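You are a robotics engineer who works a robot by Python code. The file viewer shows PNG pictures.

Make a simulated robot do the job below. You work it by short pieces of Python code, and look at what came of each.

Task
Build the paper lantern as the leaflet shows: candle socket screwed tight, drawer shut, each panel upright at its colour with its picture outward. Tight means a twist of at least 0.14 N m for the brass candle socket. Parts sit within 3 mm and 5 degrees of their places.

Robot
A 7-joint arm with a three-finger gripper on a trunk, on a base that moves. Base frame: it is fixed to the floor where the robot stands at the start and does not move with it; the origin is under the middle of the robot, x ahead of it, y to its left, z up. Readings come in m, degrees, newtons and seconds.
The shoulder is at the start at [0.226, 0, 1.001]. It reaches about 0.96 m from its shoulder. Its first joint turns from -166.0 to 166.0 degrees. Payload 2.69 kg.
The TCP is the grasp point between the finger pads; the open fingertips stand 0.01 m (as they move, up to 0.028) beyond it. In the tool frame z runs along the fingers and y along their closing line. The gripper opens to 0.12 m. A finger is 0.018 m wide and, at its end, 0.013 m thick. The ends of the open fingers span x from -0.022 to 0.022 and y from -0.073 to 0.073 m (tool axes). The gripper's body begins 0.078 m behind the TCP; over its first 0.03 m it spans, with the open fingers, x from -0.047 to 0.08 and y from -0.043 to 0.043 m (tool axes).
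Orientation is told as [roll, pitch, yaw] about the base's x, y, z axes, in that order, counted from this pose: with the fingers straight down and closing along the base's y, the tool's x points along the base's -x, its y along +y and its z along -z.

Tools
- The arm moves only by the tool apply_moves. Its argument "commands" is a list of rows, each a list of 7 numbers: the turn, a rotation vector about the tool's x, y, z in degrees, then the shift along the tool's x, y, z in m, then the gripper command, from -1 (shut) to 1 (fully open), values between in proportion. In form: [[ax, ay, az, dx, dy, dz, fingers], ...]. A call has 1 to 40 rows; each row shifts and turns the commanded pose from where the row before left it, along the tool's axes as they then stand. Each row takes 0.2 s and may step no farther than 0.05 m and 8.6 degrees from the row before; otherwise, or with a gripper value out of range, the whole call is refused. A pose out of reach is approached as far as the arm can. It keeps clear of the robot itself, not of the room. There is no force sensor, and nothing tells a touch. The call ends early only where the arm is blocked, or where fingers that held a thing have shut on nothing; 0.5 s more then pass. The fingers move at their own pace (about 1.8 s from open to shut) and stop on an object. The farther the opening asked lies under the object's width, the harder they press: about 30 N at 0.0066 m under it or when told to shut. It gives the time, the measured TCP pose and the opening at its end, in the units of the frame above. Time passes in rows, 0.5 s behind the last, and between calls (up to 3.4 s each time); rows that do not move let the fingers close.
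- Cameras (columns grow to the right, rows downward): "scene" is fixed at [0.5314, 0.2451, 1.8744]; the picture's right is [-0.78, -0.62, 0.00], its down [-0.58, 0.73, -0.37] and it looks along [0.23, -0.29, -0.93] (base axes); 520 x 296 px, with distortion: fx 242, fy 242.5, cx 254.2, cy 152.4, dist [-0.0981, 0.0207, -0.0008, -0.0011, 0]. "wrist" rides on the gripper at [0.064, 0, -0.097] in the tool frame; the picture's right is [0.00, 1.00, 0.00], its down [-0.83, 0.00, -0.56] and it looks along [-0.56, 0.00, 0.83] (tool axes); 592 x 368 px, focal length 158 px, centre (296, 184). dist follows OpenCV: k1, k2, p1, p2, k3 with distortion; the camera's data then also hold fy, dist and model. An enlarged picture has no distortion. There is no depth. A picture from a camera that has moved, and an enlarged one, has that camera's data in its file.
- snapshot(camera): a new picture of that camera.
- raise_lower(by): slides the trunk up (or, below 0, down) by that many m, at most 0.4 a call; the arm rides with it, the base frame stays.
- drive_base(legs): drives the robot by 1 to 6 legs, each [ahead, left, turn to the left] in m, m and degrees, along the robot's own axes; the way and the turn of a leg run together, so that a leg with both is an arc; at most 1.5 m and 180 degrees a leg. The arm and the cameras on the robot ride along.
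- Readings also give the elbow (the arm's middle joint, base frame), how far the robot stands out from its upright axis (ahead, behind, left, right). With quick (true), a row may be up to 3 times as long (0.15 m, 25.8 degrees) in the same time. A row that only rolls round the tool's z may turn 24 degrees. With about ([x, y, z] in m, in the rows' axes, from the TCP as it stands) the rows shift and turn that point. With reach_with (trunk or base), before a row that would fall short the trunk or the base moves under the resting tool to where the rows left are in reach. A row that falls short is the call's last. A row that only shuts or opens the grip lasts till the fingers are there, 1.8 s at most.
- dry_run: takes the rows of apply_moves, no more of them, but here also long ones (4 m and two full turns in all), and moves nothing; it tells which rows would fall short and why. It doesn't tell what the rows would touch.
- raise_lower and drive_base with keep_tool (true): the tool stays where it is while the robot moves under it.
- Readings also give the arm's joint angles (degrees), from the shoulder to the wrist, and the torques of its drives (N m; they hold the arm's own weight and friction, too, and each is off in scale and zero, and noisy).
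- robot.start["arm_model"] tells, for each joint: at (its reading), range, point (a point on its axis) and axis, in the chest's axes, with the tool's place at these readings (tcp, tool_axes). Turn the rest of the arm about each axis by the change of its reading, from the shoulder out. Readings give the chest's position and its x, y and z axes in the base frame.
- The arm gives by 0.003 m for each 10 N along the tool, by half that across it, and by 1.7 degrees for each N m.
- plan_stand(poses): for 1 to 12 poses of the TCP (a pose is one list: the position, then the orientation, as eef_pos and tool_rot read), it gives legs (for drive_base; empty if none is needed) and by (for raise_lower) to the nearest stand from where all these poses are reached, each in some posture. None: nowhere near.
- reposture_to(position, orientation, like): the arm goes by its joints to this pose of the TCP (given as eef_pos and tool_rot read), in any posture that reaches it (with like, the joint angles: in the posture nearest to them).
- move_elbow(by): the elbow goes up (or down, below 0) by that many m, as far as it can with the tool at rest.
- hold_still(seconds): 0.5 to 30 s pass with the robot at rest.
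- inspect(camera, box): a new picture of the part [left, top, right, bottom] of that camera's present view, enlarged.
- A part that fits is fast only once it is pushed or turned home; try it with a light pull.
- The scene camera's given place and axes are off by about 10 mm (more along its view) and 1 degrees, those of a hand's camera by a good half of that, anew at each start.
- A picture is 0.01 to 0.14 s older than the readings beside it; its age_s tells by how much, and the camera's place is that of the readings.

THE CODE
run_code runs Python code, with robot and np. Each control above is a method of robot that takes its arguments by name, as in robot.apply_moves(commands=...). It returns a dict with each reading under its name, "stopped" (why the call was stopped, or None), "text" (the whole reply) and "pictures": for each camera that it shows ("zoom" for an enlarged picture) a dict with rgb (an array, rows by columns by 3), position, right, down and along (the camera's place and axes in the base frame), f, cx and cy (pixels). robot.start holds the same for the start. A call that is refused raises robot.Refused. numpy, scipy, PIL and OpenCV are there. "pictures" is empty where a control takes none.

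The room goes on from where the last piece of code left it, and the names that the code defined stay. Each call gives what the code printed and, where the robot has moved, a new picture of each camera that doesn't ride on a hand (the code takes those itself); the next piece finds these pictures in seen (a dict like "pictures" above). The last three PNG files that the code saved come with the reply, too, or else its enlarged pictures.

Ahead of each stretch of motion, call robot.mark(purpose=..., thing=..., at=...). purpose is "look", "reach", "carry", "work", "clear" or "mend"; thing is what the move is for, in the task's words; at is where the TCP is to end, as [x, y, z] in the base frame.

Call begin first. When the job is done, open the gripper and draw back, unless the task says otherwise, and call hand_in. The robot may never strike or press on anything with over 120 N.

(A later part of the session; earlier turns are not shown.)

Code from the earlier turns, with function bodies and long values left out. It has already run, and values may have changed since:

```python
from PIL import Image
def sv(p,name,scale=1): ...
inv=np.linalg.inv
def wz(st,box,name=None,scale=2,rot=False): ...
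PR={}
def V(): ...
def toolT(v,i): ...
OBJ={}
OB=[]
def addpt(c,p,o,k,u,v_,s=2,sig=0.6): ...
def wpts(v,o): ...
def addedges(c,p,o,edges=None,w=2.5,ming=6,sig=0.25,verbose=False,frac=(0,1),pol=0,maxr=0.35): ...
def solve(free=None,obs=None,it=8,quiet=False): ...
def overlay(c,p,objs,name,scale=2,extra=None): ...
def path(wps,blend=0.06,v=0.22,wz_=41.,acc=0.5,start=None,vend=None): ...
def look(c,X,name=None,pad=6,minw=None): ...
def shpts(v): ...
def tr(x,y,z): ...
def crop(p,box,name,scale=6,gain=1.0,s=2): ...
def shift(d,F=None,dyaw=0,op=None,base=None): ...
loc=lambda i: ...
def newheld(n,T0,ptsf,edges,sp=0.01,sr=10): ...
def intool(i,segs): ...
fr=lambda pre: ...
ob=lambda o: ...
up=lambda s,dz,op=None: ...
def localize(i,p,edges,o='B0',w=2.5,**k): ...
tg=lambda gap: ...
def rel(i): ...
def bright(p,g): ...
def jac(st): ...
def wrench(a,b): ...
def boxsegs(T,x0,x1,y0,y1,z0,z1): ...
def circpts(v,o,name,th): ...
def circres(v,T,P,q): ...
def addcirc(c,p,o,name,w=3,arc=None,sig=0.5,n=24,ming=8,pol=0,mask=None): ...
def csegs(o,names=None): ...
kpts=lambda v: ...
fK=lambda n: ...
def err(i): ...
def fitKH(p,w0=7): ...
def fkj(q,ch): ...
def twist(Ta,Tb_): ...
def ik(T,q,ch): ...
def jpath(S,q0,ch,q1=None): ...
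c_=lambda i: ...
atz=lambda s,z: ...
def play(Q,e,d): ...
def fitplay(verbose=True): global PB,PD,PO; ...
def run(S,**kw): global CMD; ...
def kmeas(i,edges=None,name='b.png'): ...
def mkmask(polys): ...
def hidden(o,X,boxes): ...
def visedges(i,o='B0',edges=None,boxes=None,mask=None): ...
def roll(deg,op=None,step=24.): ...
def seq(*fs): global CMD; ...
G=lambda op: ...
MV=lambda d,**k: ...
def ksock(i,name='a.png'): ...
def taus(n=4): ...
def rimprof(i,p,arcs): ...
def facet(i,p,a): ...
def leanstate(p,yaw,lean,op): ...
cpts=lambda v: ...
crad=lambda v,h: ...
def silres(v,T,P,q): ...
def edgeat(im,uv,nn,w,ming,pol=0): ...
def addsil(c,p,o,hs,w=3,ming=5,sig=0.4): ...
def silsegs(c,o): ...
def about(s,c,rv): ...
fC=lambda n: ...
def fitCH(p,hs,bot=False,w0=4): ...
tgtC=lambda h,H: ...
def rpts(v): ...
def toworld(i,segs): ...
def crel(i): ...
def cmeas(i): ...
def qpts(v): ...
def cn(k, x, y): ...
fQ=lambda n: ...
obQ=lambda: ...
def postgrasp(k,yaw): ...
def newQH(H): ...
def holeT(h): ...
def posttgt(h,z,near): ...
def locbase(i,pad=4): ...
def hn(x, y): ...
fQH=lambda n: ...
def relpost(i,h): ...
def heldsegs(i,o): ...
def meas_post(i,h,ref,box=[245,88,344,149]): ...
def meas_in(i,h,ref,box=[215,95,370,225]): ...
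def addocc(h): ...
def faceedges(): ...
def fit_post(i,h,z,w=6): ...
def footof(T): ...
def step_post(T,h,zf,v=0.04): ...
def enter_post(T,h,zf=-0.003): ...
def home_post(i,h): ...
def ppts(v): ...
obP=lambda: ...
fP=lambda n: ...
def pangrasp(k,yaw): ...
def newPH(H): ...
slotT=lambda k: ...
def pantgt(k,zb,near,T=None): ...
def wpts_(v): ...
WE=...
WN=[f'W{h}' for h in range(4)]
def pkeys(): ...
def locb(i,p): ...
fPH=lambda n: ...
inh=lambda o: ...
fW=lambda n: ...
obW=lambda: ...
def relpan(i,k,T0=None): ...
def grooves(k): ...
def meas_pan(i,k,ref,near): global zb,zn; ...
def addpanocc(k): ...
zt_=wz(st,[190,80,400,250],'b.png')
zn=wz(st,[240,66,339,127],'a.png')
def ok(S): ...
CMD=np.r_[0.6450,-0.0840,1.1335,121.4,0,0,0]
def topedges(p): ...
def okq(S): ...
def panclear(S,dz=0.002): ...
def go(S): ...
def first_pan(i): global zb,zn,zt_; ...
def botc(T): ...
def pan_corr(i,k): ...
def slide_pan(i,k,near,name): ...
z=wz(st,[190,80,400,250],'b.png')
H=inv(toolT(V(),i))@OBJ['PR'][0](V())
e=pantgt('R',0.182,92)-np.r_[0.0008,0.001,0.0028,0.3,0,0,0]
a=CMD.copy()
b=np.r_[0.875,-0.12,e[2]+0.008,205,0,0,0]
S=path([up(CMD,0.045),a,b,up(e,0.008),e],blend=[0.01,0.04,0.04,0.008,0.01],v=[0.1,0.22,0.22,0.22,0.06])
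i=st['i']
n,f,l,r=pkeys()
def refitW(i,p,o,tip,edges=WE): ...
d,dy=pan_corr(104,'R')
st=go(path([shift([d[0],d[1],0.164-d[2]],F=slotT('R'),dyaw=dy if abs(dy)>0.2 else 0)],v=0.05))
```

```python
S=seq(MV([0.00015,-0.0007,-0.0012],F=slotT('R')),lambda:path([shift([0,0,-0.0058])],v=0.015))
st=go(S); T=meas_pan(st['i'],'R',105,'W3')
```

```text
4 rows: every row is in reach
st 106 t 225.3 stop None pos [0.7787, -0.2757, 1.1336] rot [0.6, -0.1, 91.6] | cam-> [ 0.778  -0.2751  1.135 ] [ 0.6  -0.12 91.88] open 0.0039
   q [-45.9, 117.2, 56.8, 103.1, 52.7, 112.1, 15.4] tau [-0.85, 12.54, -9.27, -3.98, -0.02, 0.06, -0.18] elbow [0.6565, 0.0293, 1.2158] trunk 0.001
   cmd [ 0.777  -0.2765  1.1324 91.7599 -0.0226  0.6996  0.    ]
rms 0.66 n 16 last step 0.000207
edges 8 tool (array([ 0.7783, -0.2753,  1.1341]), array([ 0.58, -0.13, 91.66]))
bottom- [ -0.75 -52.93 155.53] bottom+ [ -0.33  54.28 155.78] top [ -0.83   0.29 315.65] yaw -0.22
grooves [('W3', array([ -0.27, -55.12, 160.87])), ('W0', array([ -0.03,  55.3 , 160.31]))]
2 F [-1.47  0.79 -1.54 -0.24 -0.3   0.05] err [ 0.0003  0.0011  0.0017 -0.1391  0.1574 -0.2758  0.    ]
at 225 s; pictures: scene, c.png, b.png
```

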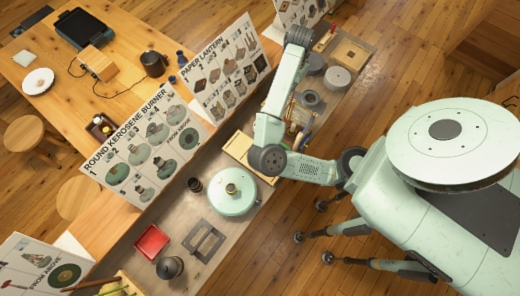

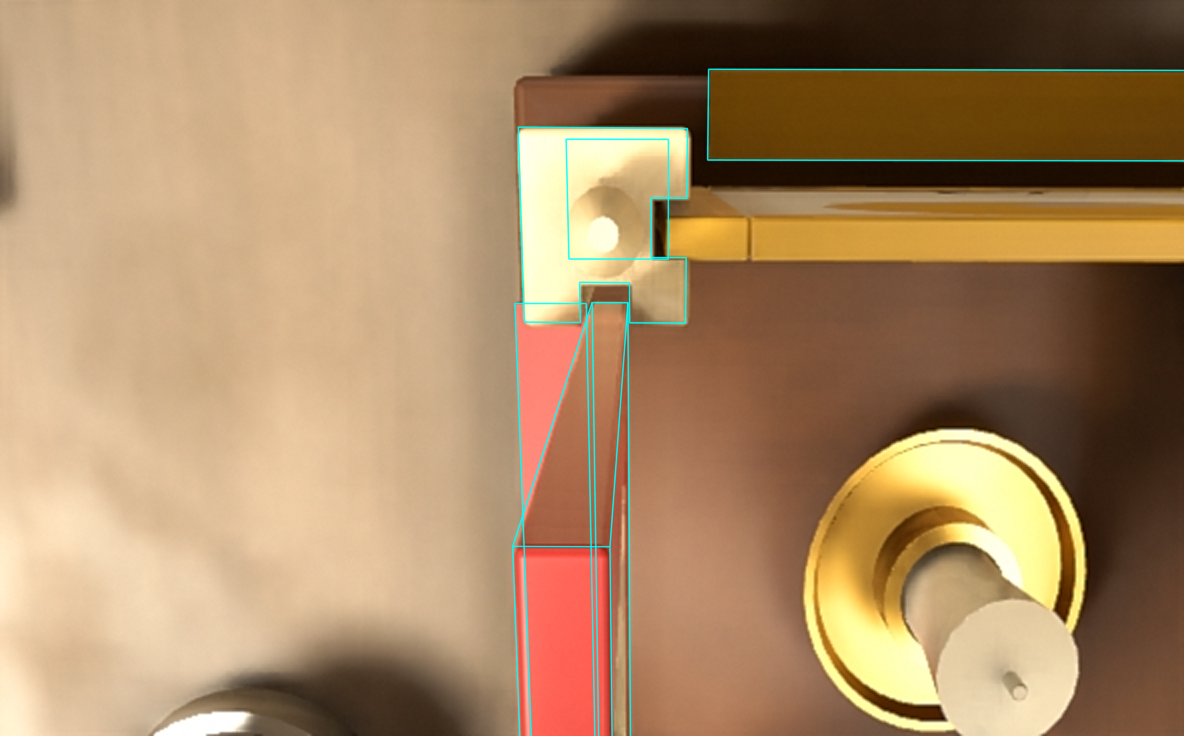

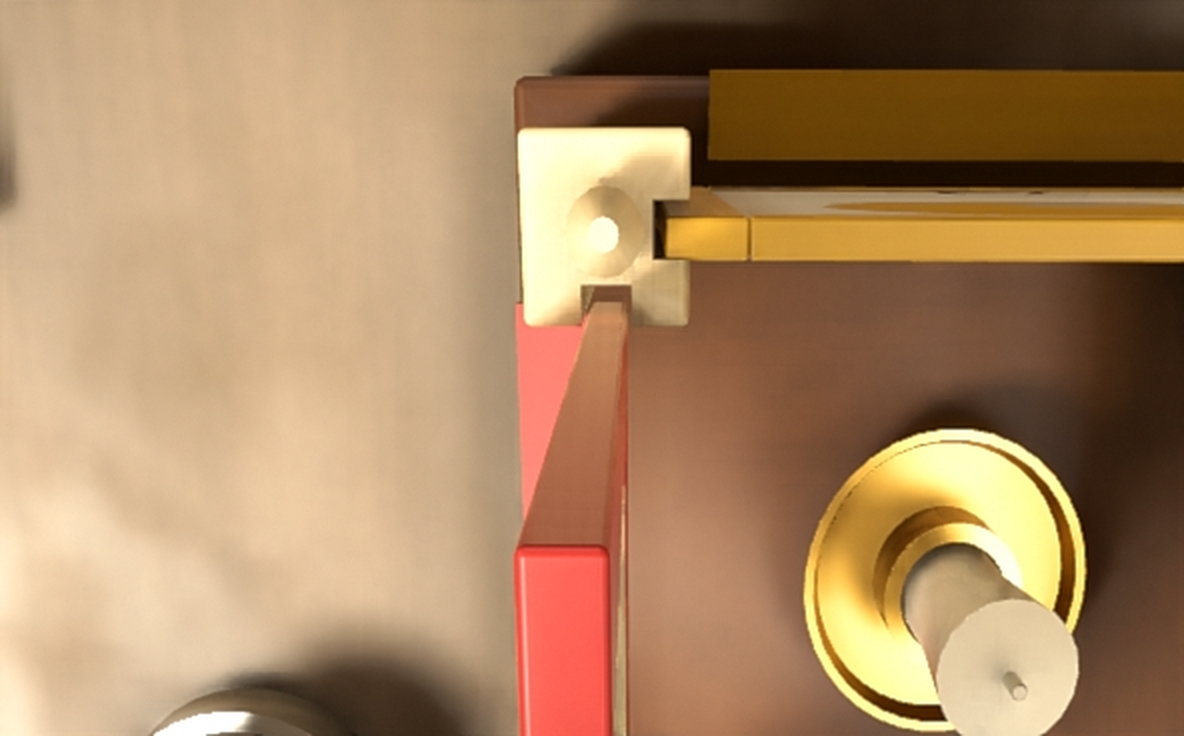

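```python
def slide_pan(i,k,near,name):
    d,dy=pan_corr(i,k)
    e=shift([d[0]*0.7,d[1]*0.7,0.001-d[2]-0.0035],F=slotT(k))
    robot.mark(purpose='carry',thing=name,at=[float(x) for x in e[:3]])
    st=go(path([up(e,0.145),up(e,0.010),e],v=[0.08,0.08,0.025])); j=st['i']; T=meas_pan(j,k,i,near)
    z=wz(st,[130,20,460,290]); sv(z,'c.png',2); return T
T=slide_pan(106,'R','W3','red panel')
zf=look(107,np.array([wpts(V(),'W0')['top']]),'a.png',pad=20)
```

```text
grooves [('W3', array([ -0.27, -55.12, 160.87])), ('W0', array([ -0.03,  55.3 , 160.31]))]
13 rows: every row is in reach
st 107 t 228.3 stop None pos [0.7779, -0.2759, 0.9779] rot [0.6, 0.0, 91.6] | cam-> [ 0.7785 -0.2747  0.9783] [ 0.4   0.1  91.78] open 0.0039
   q [-48.9, 105.7, 69.2, 121.0, 65.1, 99.0, 11.4] tau [-0.54, 12.89, -9.02, -2.3, -0.06, -0.18, -0.18] elbow [0.6694, 0.0625, 1.1471] trunk 0.001
   cmd [ 0.7773 -0.2769  0.9742 91.7599 -0.0226  0.6996  0.    ]
rms 0.74 n 14 last step 0.000344
edges 7 tool (array([ 0.7785, -0.2753,  0.9786]), array([ 0.53, -0.01, 91.7 ]))
bottom- [  0.04 -53.17   0.21] bottom+ [ 0.38 54.04  0.25] top [ -0.16   0.37 160.23] yaw -0.19
grooves [('W3', array([ -0.27, -55.12, 160.87])), ('W0', array([ -0.03,  55.3 , 160.31]))]
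2 F [-4.46  0.1  -3.03 -0.25 -1.06  0.  ] err [ 0.0007  0.0016  0.0044 -0.104   0.044  -0.3075  0.    ]
at 228 s; pictures: scene, b.png, c.png, a.png
```

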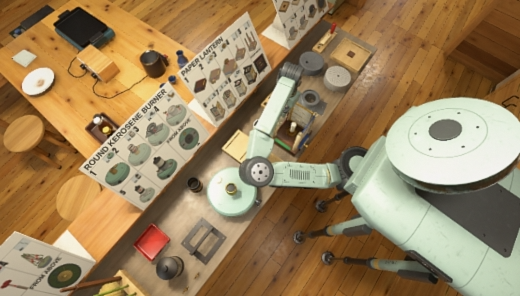

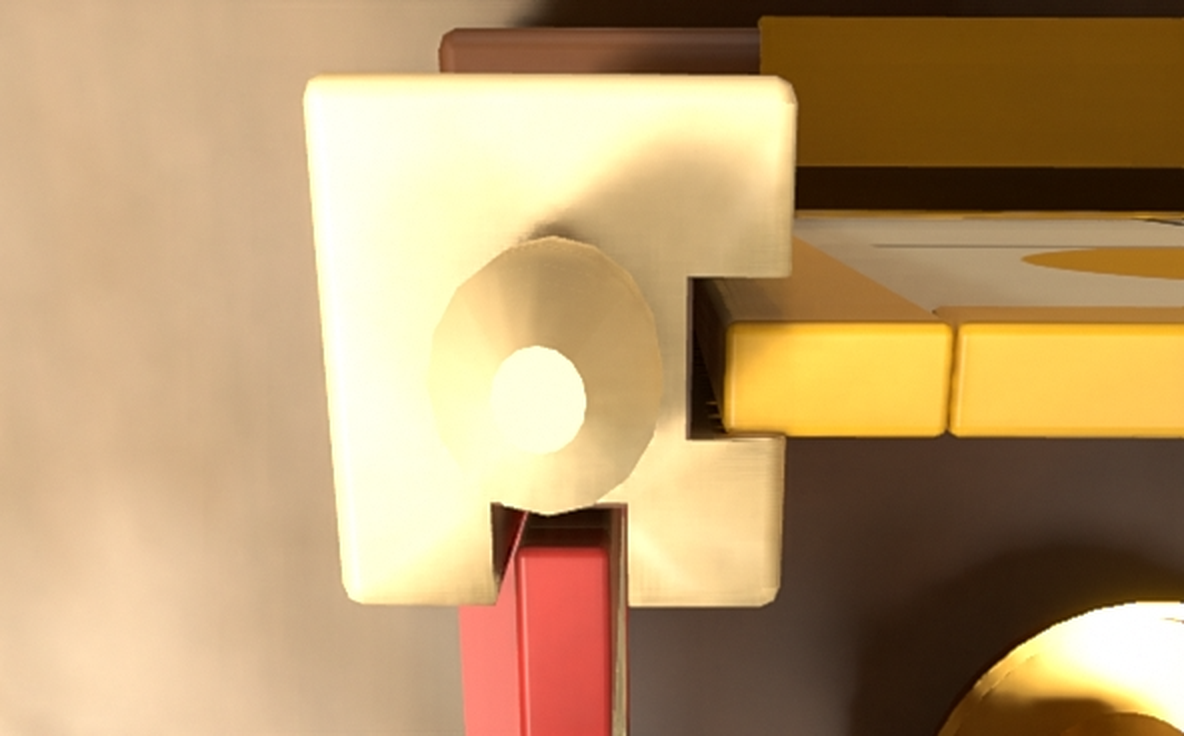

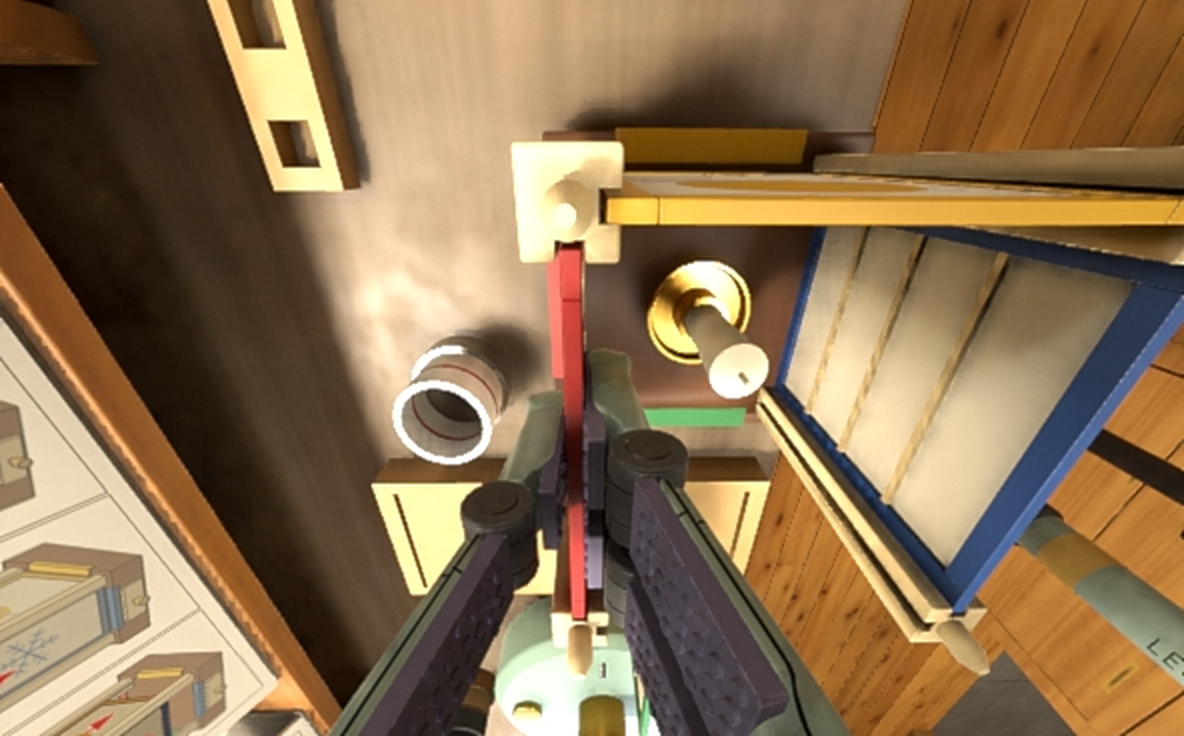

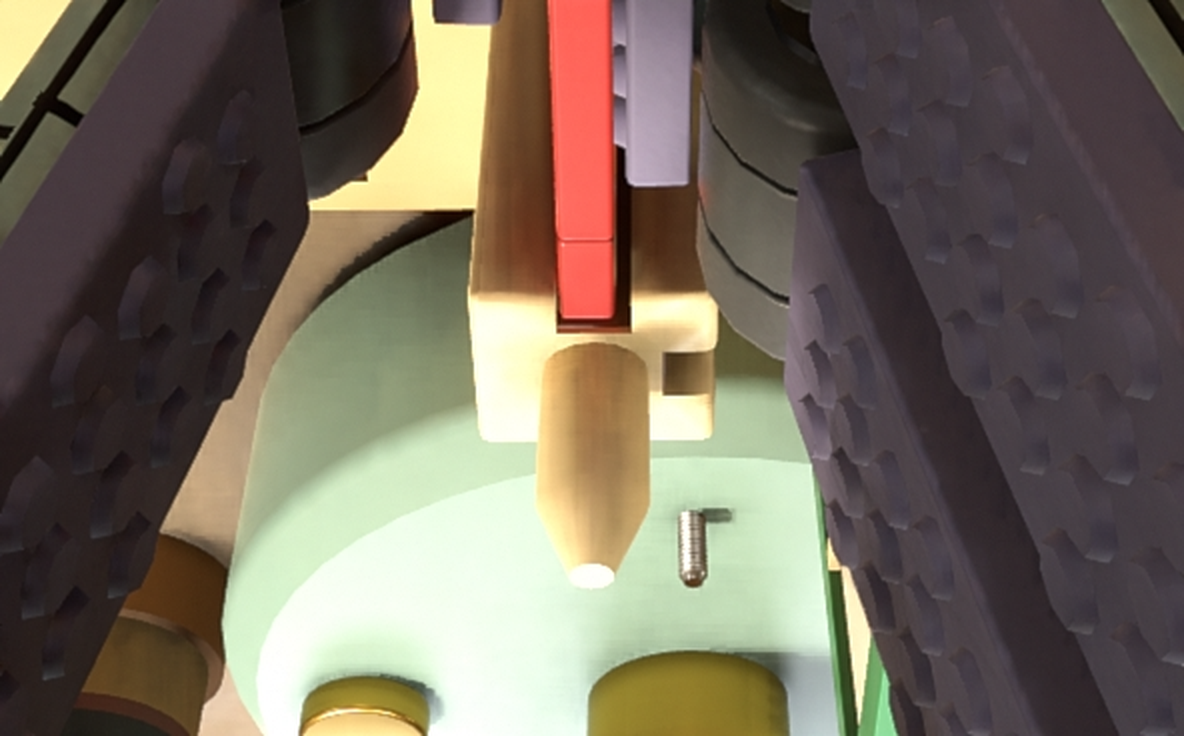

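```python
e=pangrasp('G',90); e[3]+=0.1; e[2]-=0.005; e[1]-=0.002; print(e)
t=np.r_[0.716,-0.2177,1.153,2,0.7,0,0]
for zz,b in [(1.11,[0.73,-0.115,1.155,45]),(1.10,[0.735,-0.135,1.150,30]),(1.10,[0.745,-0.15,1.15,20])]:
    a=e.copy(); a[2]=zz; a[3]-=35
    L=np.array([CMD,up(CMD,0.075),shift([0.01,-0.06,0.113],base=e),up(e,0.06),e,a,np.r_[b,0,0,0],up(t,0.006),t])
    print(okq(L))
```

```text
[ 0.7342 -0.0791  0.9309 91.9035  0.      0.      0.024 ]
would fall short: row 6 (row 6: the arm would meet the robot's body; short by 0.008 m and 2.0 degrees; another posture of the arm reaches the last pose; with reach_with the robot looks for a place from which the rows are in reach)
every row is in reach
every row is in reach
at 228 s; pictures: scene
```

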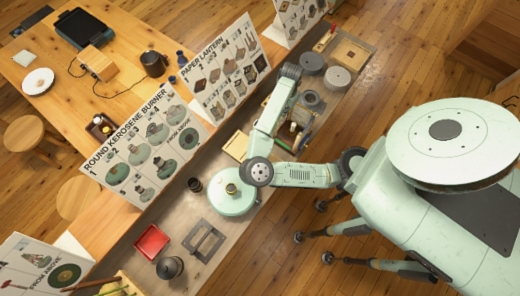

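```python
robot.mark(purpose='clear',thing='red panel',at=[float(x) for x in CMD[:3]])
st=run(seq(G(0.024))); addpanocc('R')
z108=look(108,np.array([wpts(V(),o)[k] for o in('W0','W1') for k in('tip','t--','t++')]),pad=8); overlay(108,z108,WN,'a.png')
S=path([shift([0,0,0.075]),shift([0.01,-0.06,0.114],base=e),up(e,0.062),e],blend=[0.02,0.04,0.02,0.02]); print(S[:,:4])
robot.mark(purpose='reach',thing='green panel',at=[float(x) for x in e[:3]])
st=go(S); i=st['i']
z=wz(st,[190,80,400,250],'b.png'); overlay(i,z,['PG'],'c.png')
```

```text
st 108 t 229.0 stop None pos [0.779, -0.2752, 0.9775] rot [0.5, 0.0, 91.6] | cam-> [ 0.7778 -0.275   0.9772] [ 0.41  0.01 91.92] open 0.024
   q [-49.0, 105.6, 69.3, 121.2, 65.3, 98.8, 11.4] tau [-0.41, 13.85, -10.49, -2.91, -0.07, 0.2, -0.12] elbow [0.6696, 0.0626, 1.1446] trunk 0.001
   cmd [ 0.7773 -0.2769  0.9742 91.7599 -0.0226  0.6996  0.024 ]
[[ 0.7773 -0.2769  0.9742 91.7599]
 [ 0.7773 -0.2769  0.9826 91.7599]
 [ 0.7773 -0.2769  1.0077 91.7599]
 [ 0.7759 -0.2712  1.0449 91.7659]
 [ 0.7667 -0.2329  1.0479 91.8057]
 [ 0.7573 -0.1938  1.0466 91.8465]
 [ 0.7482 -0.1549  1.043  91.884 ]
 [ 0.741  -0.1191  1.0268 91.9024]
 [ 0.7358 -0.0889  1.0007 91.9035]
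 [ 0.7342 -0.0791  0.9643 91.9035]
 [ 0.7342 -0.0791  0.9393 91.9035]
 [ 0.7342 -0.0791  0.9309 91.9035]]
11 rows: every row is in reach
st 109 t 231.7 stop None pos [0.7368, -0.0786, 0.9342] rot [-0.3, 0.0, 91.6] | cam-> [ 0.7356 -0.0778  0.9328] [-0.16  0.05 91.79] open 0.024
   q [-86.1, 102.9, 71.4, 131.9, 68.1, 94.6, 39.6] tau [-0.84, 11.89, -9.85, -3.8, 0.03, 0.07, -0.13] elbow [0.4758, 0.1693, 1.1271] trunk 0.001
   cmd [ 0.7342 -0.0791  0.9309 91.9035  0.      0.      0.024 ]
at 232 s; pictures: scene, a.png, b.png, c.png
```

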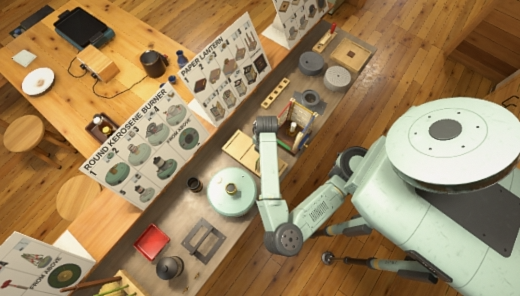

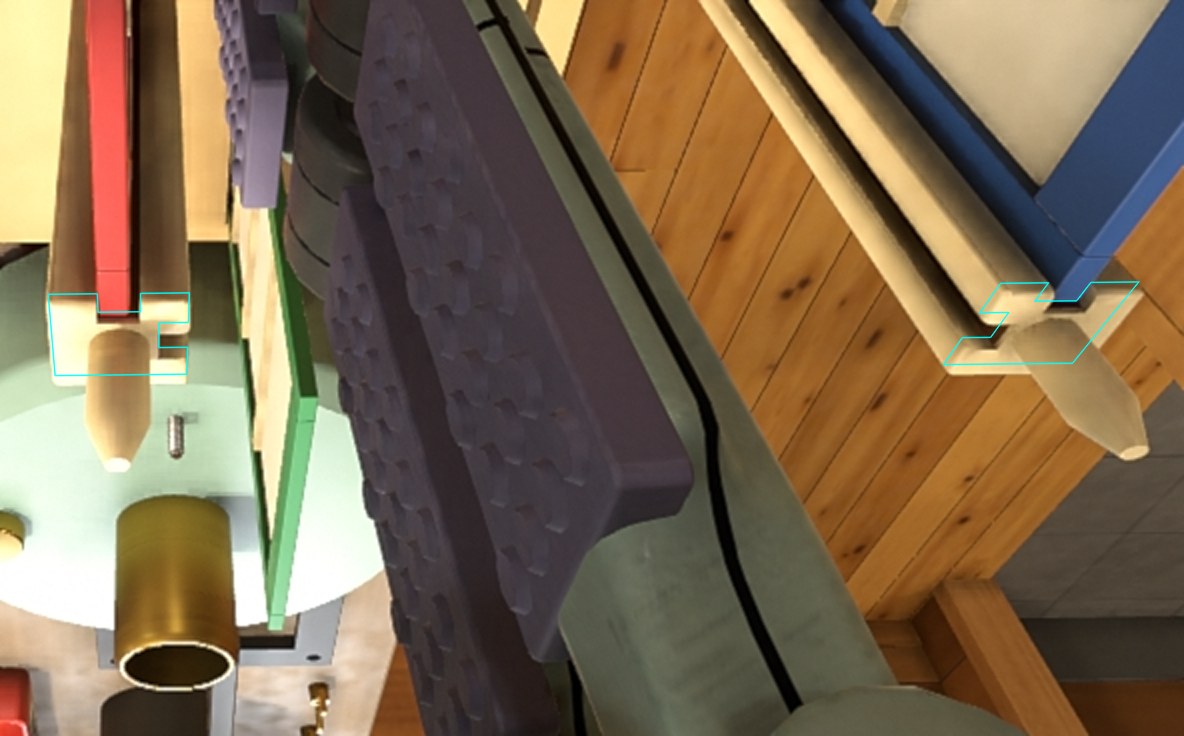

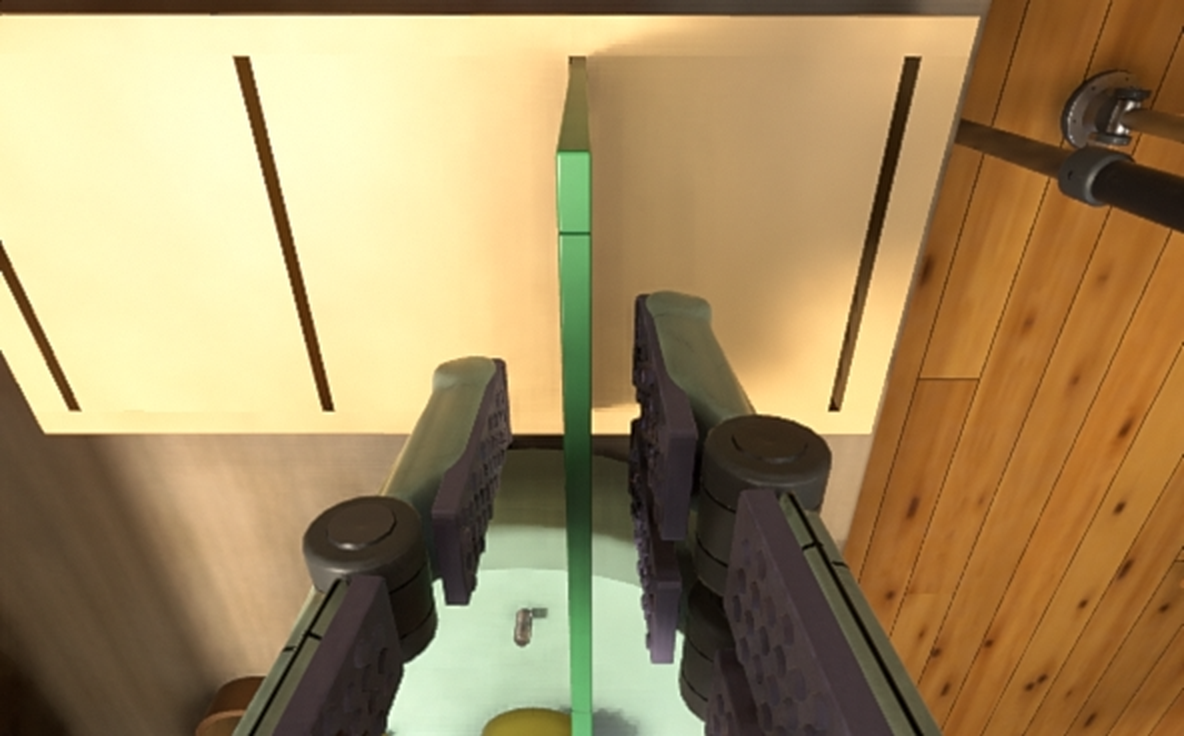

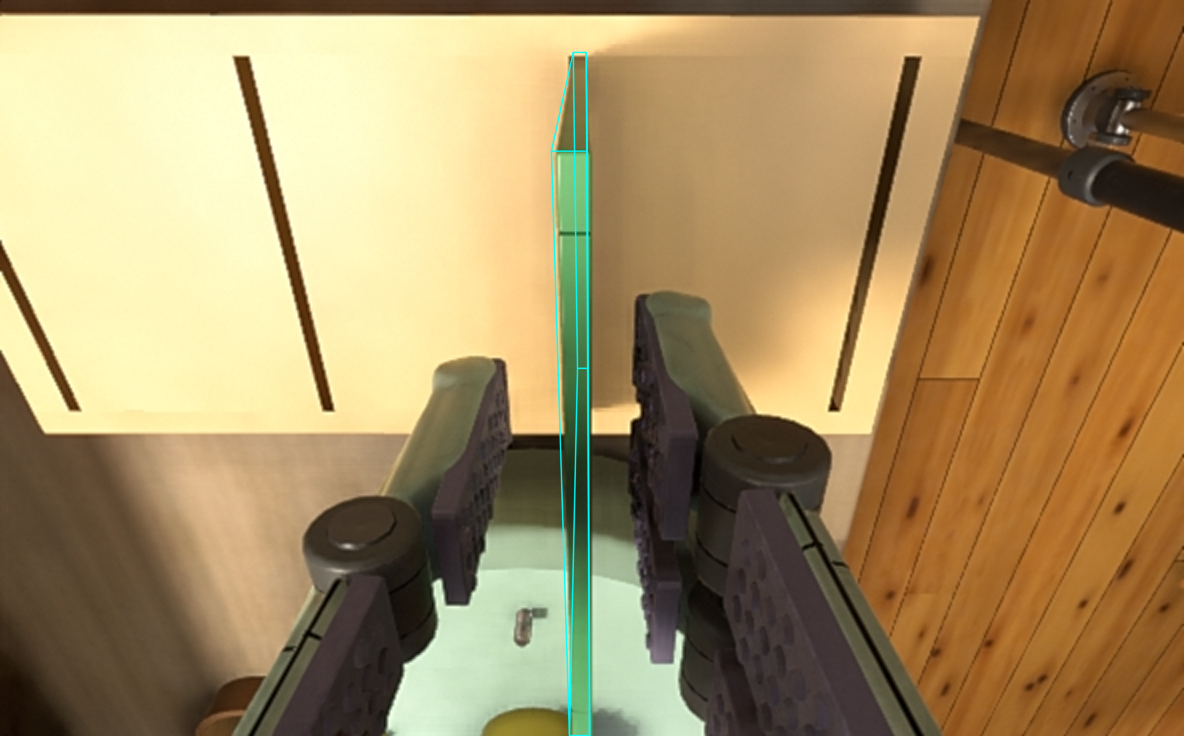

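```python
st=run(seq(MV([-0.0017,0,0],op=0.018),G(0.0))); i=st['i']
H=inv(toolT(V(),i))@OBJ['PG'][0](V()); print(H[:3,3]); H[2,3]+=0.0; newPH(H)
PR['PH_4'][0]=PR['PH_4'][1]=np.radians(0.65)
e=pantgt('G',0.181,2)-np.r_[0.0005,0.001,0.0028,0.0,0,0,0]; print(e)
for zz,b in [(1.10,[0.735,-0.14,e[2]-0.002,25]),(1.09,[0.74,-0.155,e[2]-0.004,18]),(1.07,[0.74,-0.165,e[2]-0.008,12])]:
    a=CMD.copy(); a[2]=zz; a[3]-=40; a[1]-=0.015
    S=path([up(CMD,0.045),a,np.r_[b,0,0,0],up(e,0.006),e],blend=[0.01,0.04,0.03,0.006,0.01],v=[0.1,0.22,0.22,0.15,0.06])
    print(panclear(S))
    if ok(S): break
print(S[:,:4])
robot.mark(purpose='carry',thing='green panel',at=[float(x) for x in e[:3]])
st=go(S); i=st['i']
first_pan(i); relpan(i,'G'); grooves('G'); print(err(i)); zt_=wz(st,[190,90,400,260],'b.png')
```

```text
st 110 t 232.6 stop None pos [0.7342, -0.0794, 0.9332] rot [-0.3, 0.0, 91.7] | cam-> [ 0.7347 -0.0765  0.9348] [-0.15  0.02 91.76] open 0.0042
   q [-86.4, 102.8, 71.3, 132.2, 68.0, 94.6, 39.5] tau [0.0, 12.61, -9.78, -3.67, -0.02, 0.15, -0.14] elbow [0.4745, 0.1674, 1.1311] trunk 0.001
   cmd [ 0.7325 -0.0791  0.9309 91.9035  0.      0.      0.    ]
[-0.0009  0.     -0.0089]
[ 0.7147 -0.2186  1.1546  1.8506  0.6497  0.021   0.    ]
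0.009139535319483059
15 rows: every row is in reach
[[ 0.7325 -0.0791  0.9309 91.9035]
 [ 0.7325 -0.0791  0.9407 91.9035]
 [ 0.7325 -0.0791  0.9606 91.9035]
 [ 0.7325 -0.08    0.9839 89.2997]
 [ 0.7325 -0.0829  1.0079 81.5858]
 [ 0.7325 -0.086   1.0331 73.4523]
 [ 0.7325 -0.089   1.0584 65.3187]
 [ 0.7326 -0.0936  1.0823 57.1851]
 [ 0.7329 -0.1016  1.1033 49.0515]
 [ 0.7335 -0.113   1.1214 40.9179]
 [ 0.734  -0.1271  1.137  32.7843]
 [ 0.7325 -0.145   1.1491 24.651 ]
 [ 0.7276 -0.1688  1.1555 16.5191]
 [ 0.7205 -0.1961  1.1583  8.4764]
 [ 0.7157 -0.2148  1.1601  2.9776]
 [ 0.7147 -0.2186  1.1546  1.8506]]
15 rows: every row is in reach
st 111 t 236.0 stop None pos [0.7153, -0.2199, 1.1566] rot [0.8, 0.0, 1.5] | cam-> [ 0.7153 -0.2189  1.1563] [0.84 0.07 1.79] open 0.0042
   q [-59.4, 117.9, 46.6, 110.9, 44.6, 114.4, 105.7] tau [-0.99, 10.83, -8.38, -5.47, -0.07, 0.12, -0.11] elbow [0.5964, 0.074, 1.2222] trunk 0.001
   cmd [ 0.7147 -0.2186  1.1546  1.8506  0.6497  0.021   0.    ]
rms 0.37 n 12 last step 2.82e-06
edges 6 tool (array([ 0.715 , -0.2196,  1.1564]), array([0.75, 0.14, 1.61]))
bottom- [ -1.9  -52.95 179.85] bottom+ [ -1.45  54.26 180.1 ] top [ -1.96   0.28 339.97] yaw -0.24
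grooves [('W0', array([  0.34, -54.93, 160.31])), ('W1', array([ -0.  ,  54.96, 160.3 ]))]
[ 0.0003 -0.001   0.0018 -0.243   0.0979  0.1366  0.    ]
at 236 s; pictures: scene, a.png, c.png, b.png
```

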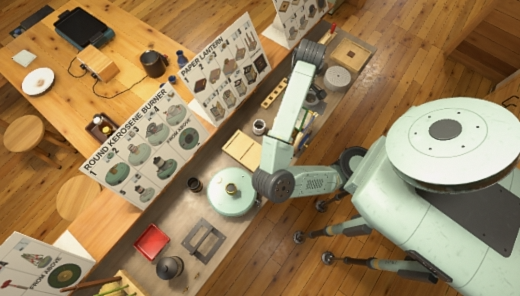

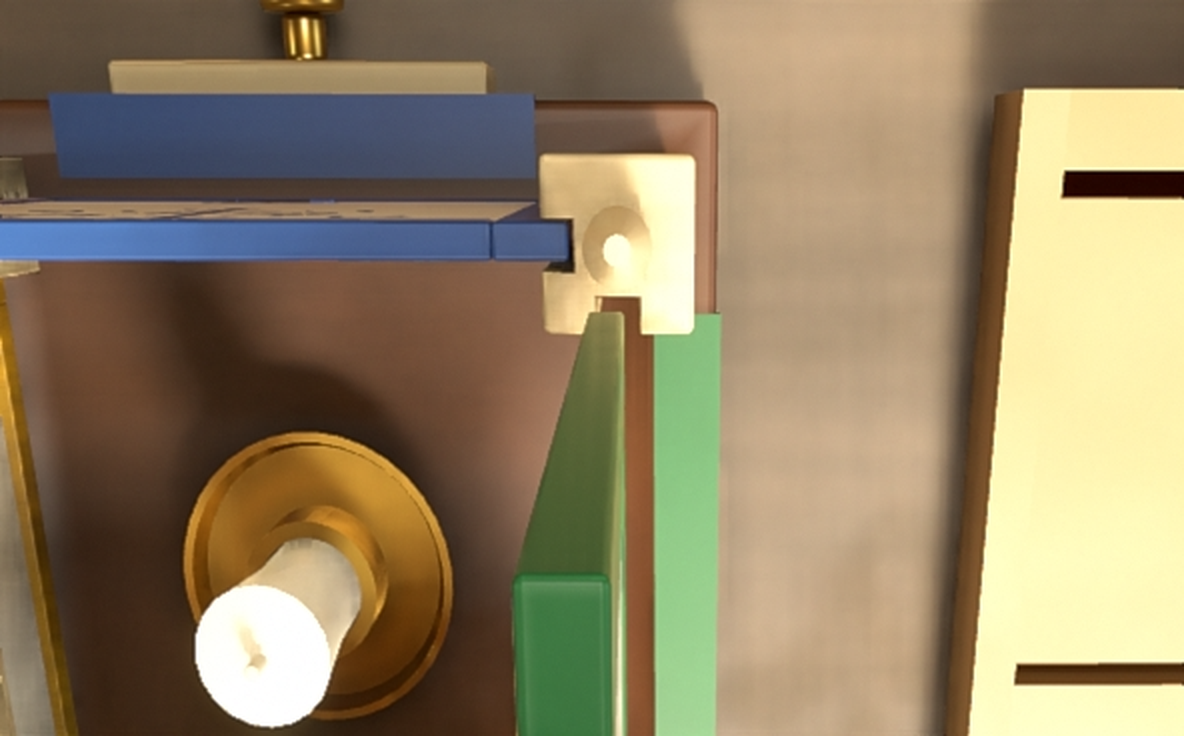

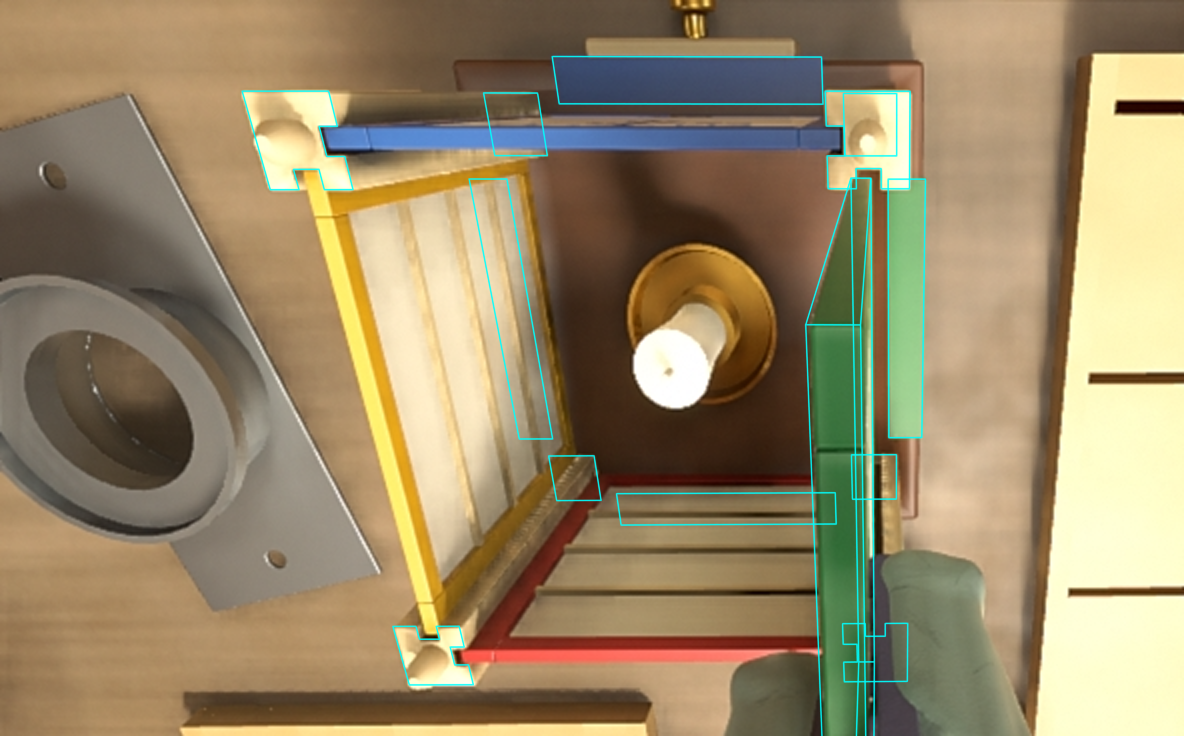

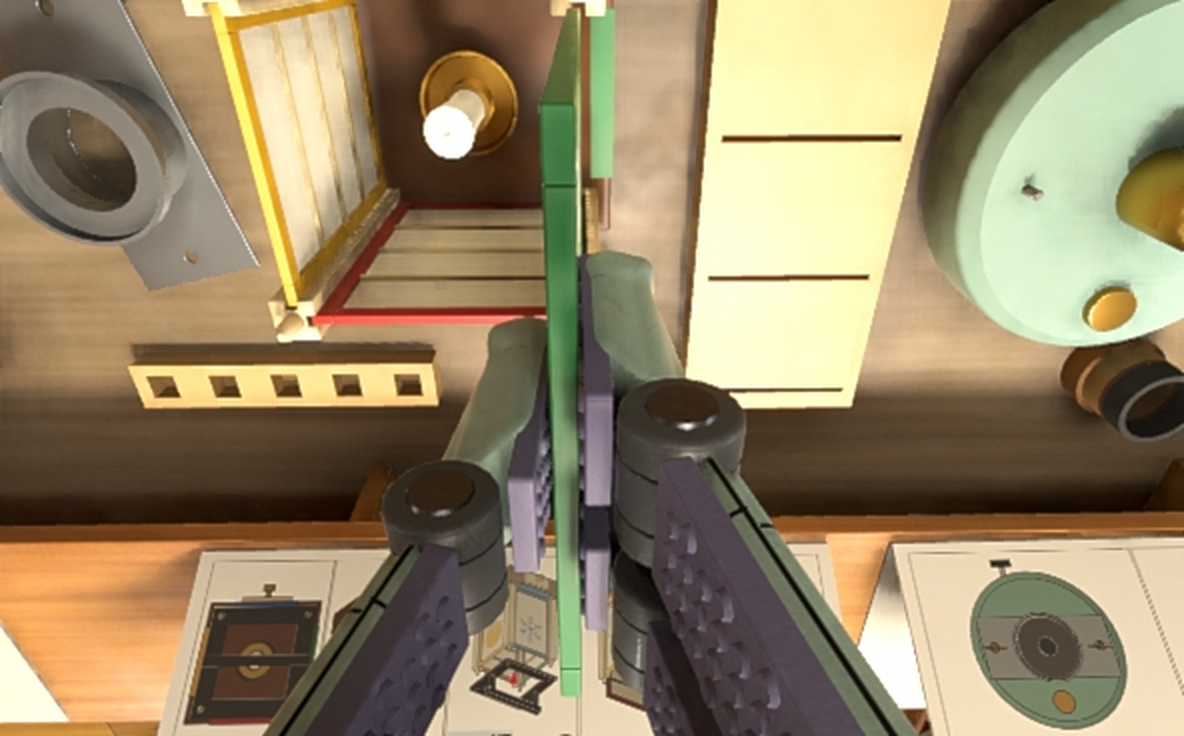

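```python
n,f,l,r=pkeys()
for k,uv in [('b'+l+n,(588,312)),('b'+r+n,(623,312)),('t'+l+n,(513,573)),('t'+r+n,(609.5,573))]: addpt('T',zn,'PH',k,*uv)
for k,uv in [('t'+l+f,(561,696)),('t'+r+f,(581.5,696))]: addpt('T',zt_,'PH',k,*uv)
topedges(zt_)
refitW(111,zn,'W1',(616,250),[e_ for e_ in WE if not any(k.startswith('gxd') for k in e_)])
OB[:]=[q for q in OB if q['o']!='W0']; PR['W0_1'][0]=-0.0001; PR['W0_2'][0]=0.0005
relpan(111,'G'); d,dy=pan_corr(111,'G'); print(d,dy)
st=go(path([shift([d[0],d[1],0.164-d[2]],F=slotT('G'),dyaw=dy if abs(dy)>0.15 else 0)],v=0.05)); T=meas_pan(st['i'],'G',111,'W1')
```

```text
3
rms 0.82 n 18 last step 0.00023
PH [ 0.39  0.38  1.54 -0.1   0.71  0.05]
9 W1 [-0.02  0.1   0.46  0.01  0.    0.22]
bottom- [ -1.64 -52.87 181.49] bottom+ [ -1.29  54.34 181.55] top [ -1.59   0.65 341.52] yaw -0.19
grooves [('W0', array([  0.1 , -54.93, 160.8 ])), ('W1', array([  0.04,  54.86, 160.76]))]
[ 0.0015 -0.0008  0.1815] 0.2142153015558487
3 rows: every row is in reach
st 112 t 236.9 stop None pos [0.7164, -0.2185, 1.1404] rot [0.7, 0.1, 2.1] | cam-> [ 0.7158 -0.2166  1.1387] [0.67 0.1  2.37] open 0.0042
   q [-60.0, 116.3, 47.6, 113.4, 45.8, 113.0, 104.9] tau [-1.09, 10.34, -8.47, -4.72, 0.08, 0.16, -0.18] elbow [0.5987, 0.0815, 1.2132] trunk 0.001
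   cmd [ 0.7155 -0.2171  1.1371  2.0648  0.6497  0.021   0.    ]
rms 0.37 n 14 last step 1.41e-05
edges 7 tool (array([ 0.7163, -0.2178,  1.1395]), array([0.63, 0.06, 2.21]))
bottom- [  0.11 -54.75 164.48] bottom+ [ -0.63  52.45 164.61] top [ -0.24  -1.34 324.54] yaw 0.40
grooves [('W0', array([  0.1 , -54.93, 160.8 ])), ('W1', array([  0.04,  54.86, 160.76]))]
2 F [-1.99  1.05 -2.42 -0.17 -0.58  0.06] err [ 0.0015 -0.0011  0.0023  0.1335  0.045   0.1803  0.    ]
at 237 s; pictures: scene, c.png, b.png
```

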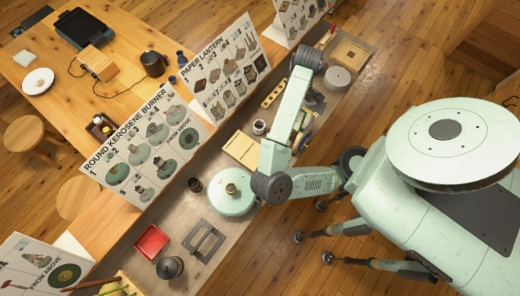

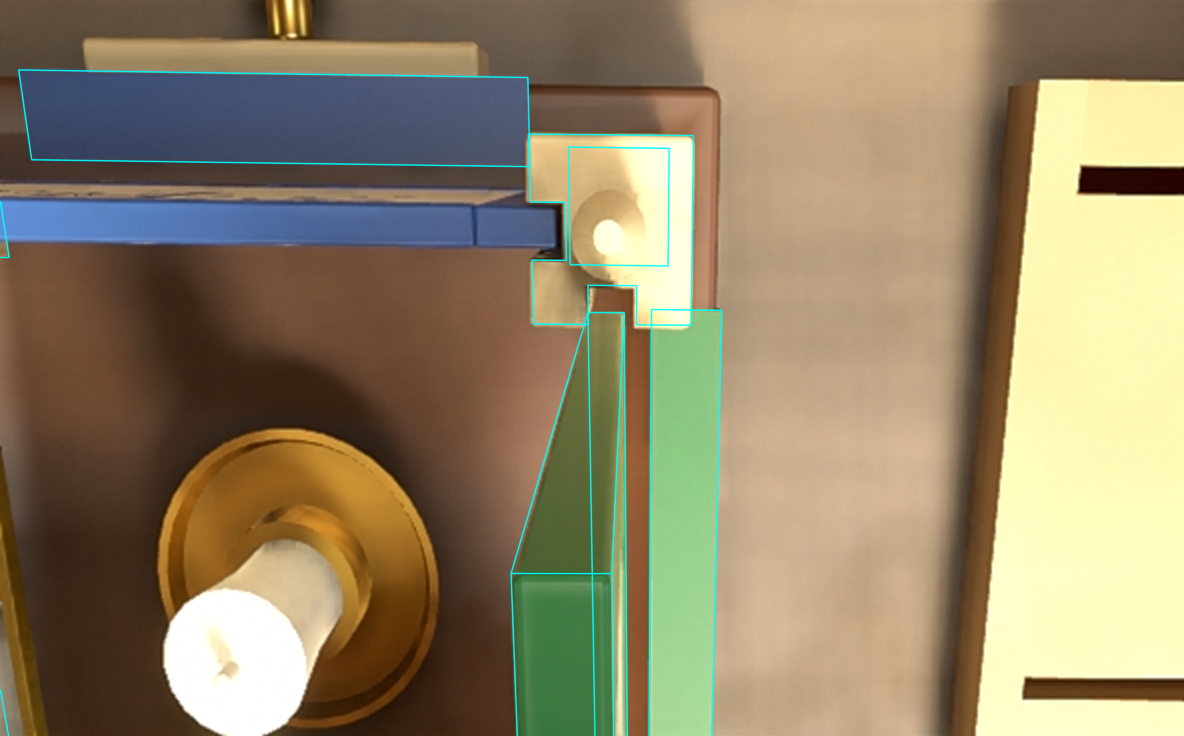

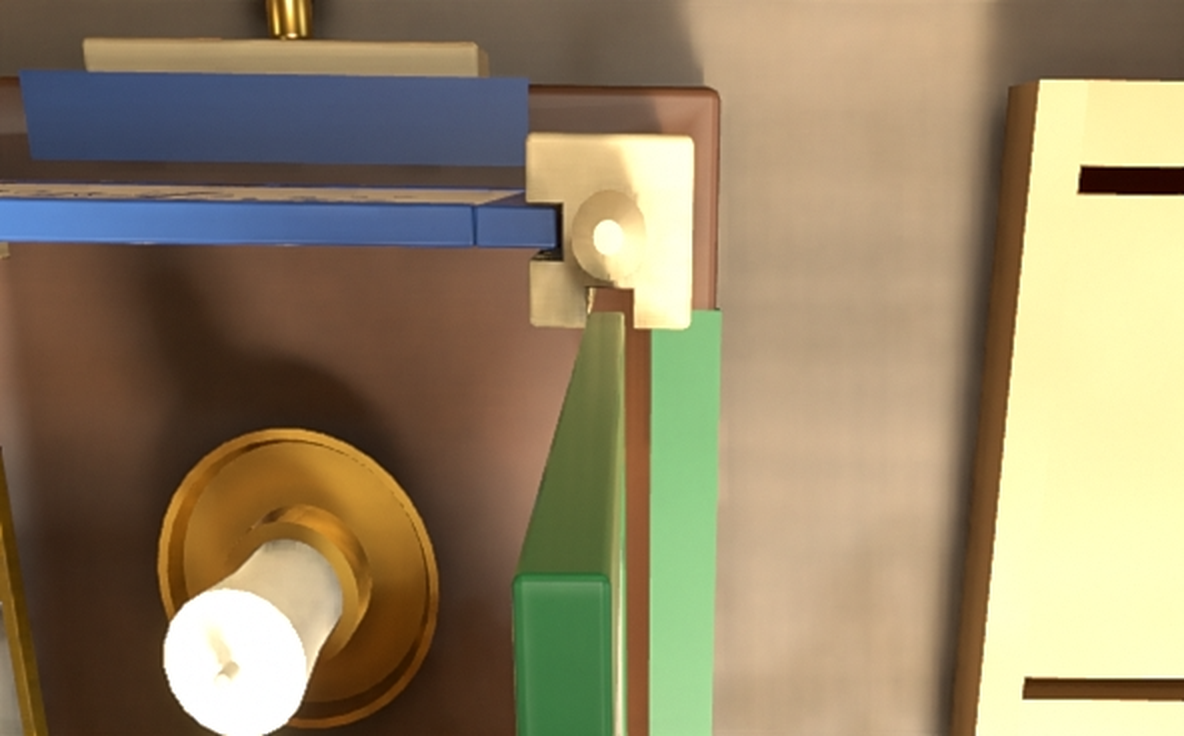

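```python
st=go(seq(MV([0.0002,0.001,-0.0022],F=slotT('G'),dyaw=-0.12))); T=meas_pan(st['i'],'G',112,'W1'); Image.open('c.png').save('a.png')
d,dy=pan_corr(st['i'],'G'); print(d,dy)
if abs(d[0])+abs(np.radians(dy))*0.054<0.0008 and abs(d[1])<0.0012:
    st=go(seq(MV([d[0]*0.7,d[1]*0.7,-0.0007],F=slotT('G')),lambda:path([shift([0,0,0.1565-d[2]+0.0007])],v=0.015))); T=meas_pan(st['i'],'G',st['i']-1,'W1')
```

```text
1 rows: every row is in reach
st 113 t 237.4 stop None pos [0.7149, -0.2174, 1.1362] rot [0.7, 0.1, 2.1] | cam-> [ 0.7158 -0.2168  1.1366] [0.71 0.03 2.38] open 0.0042
   q [-60.2, 116.0, 47.6, 113.9, 45.9, 112.9, 104.9] tau [-0.85, 11.02, -8.01, -5.01, -0.05, 0.18, -0.24] elbow [0.5952, 0.0826, 1.2145] trunk 0.001
   cmd [ 0.7145 -0.2169  1.1349  1.9448  0.6497  0.021   0.    ]
rms 0.47 n 14 last step 2.11e-05
edges 7 tool (array([ 0.7155, -0.217 ,  1.1369]), array([0.71, 0.04, 2.18]))
bottom- [  1.28 -54.02 161.99] bottom+ [  0.59  53.19 162.05] top [  0.89  -0.49 322.02] yaw 0.37
grooves [('W0', array([  0.1 , -54.93, 160.8 ])), ('W1', array([  0.04,  54.86, 160.76]))]
2 F [ 1.69 -1.93  1.13  0.43  0.56  0.07] err [ 0.0016 -0.0002  0.002   0.2197  0.0693  0.1395  0.    ]
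grooves [('W0', array([  0.1 , -54.93, 160.8 ])), ('W1', array([  0.04,  54.86, 160.76]))]
[-0.0009  0.0004  0.162 ] -0.3427694437180628
at 237 s; pictures: scene, c.png, b.png, a.png
```

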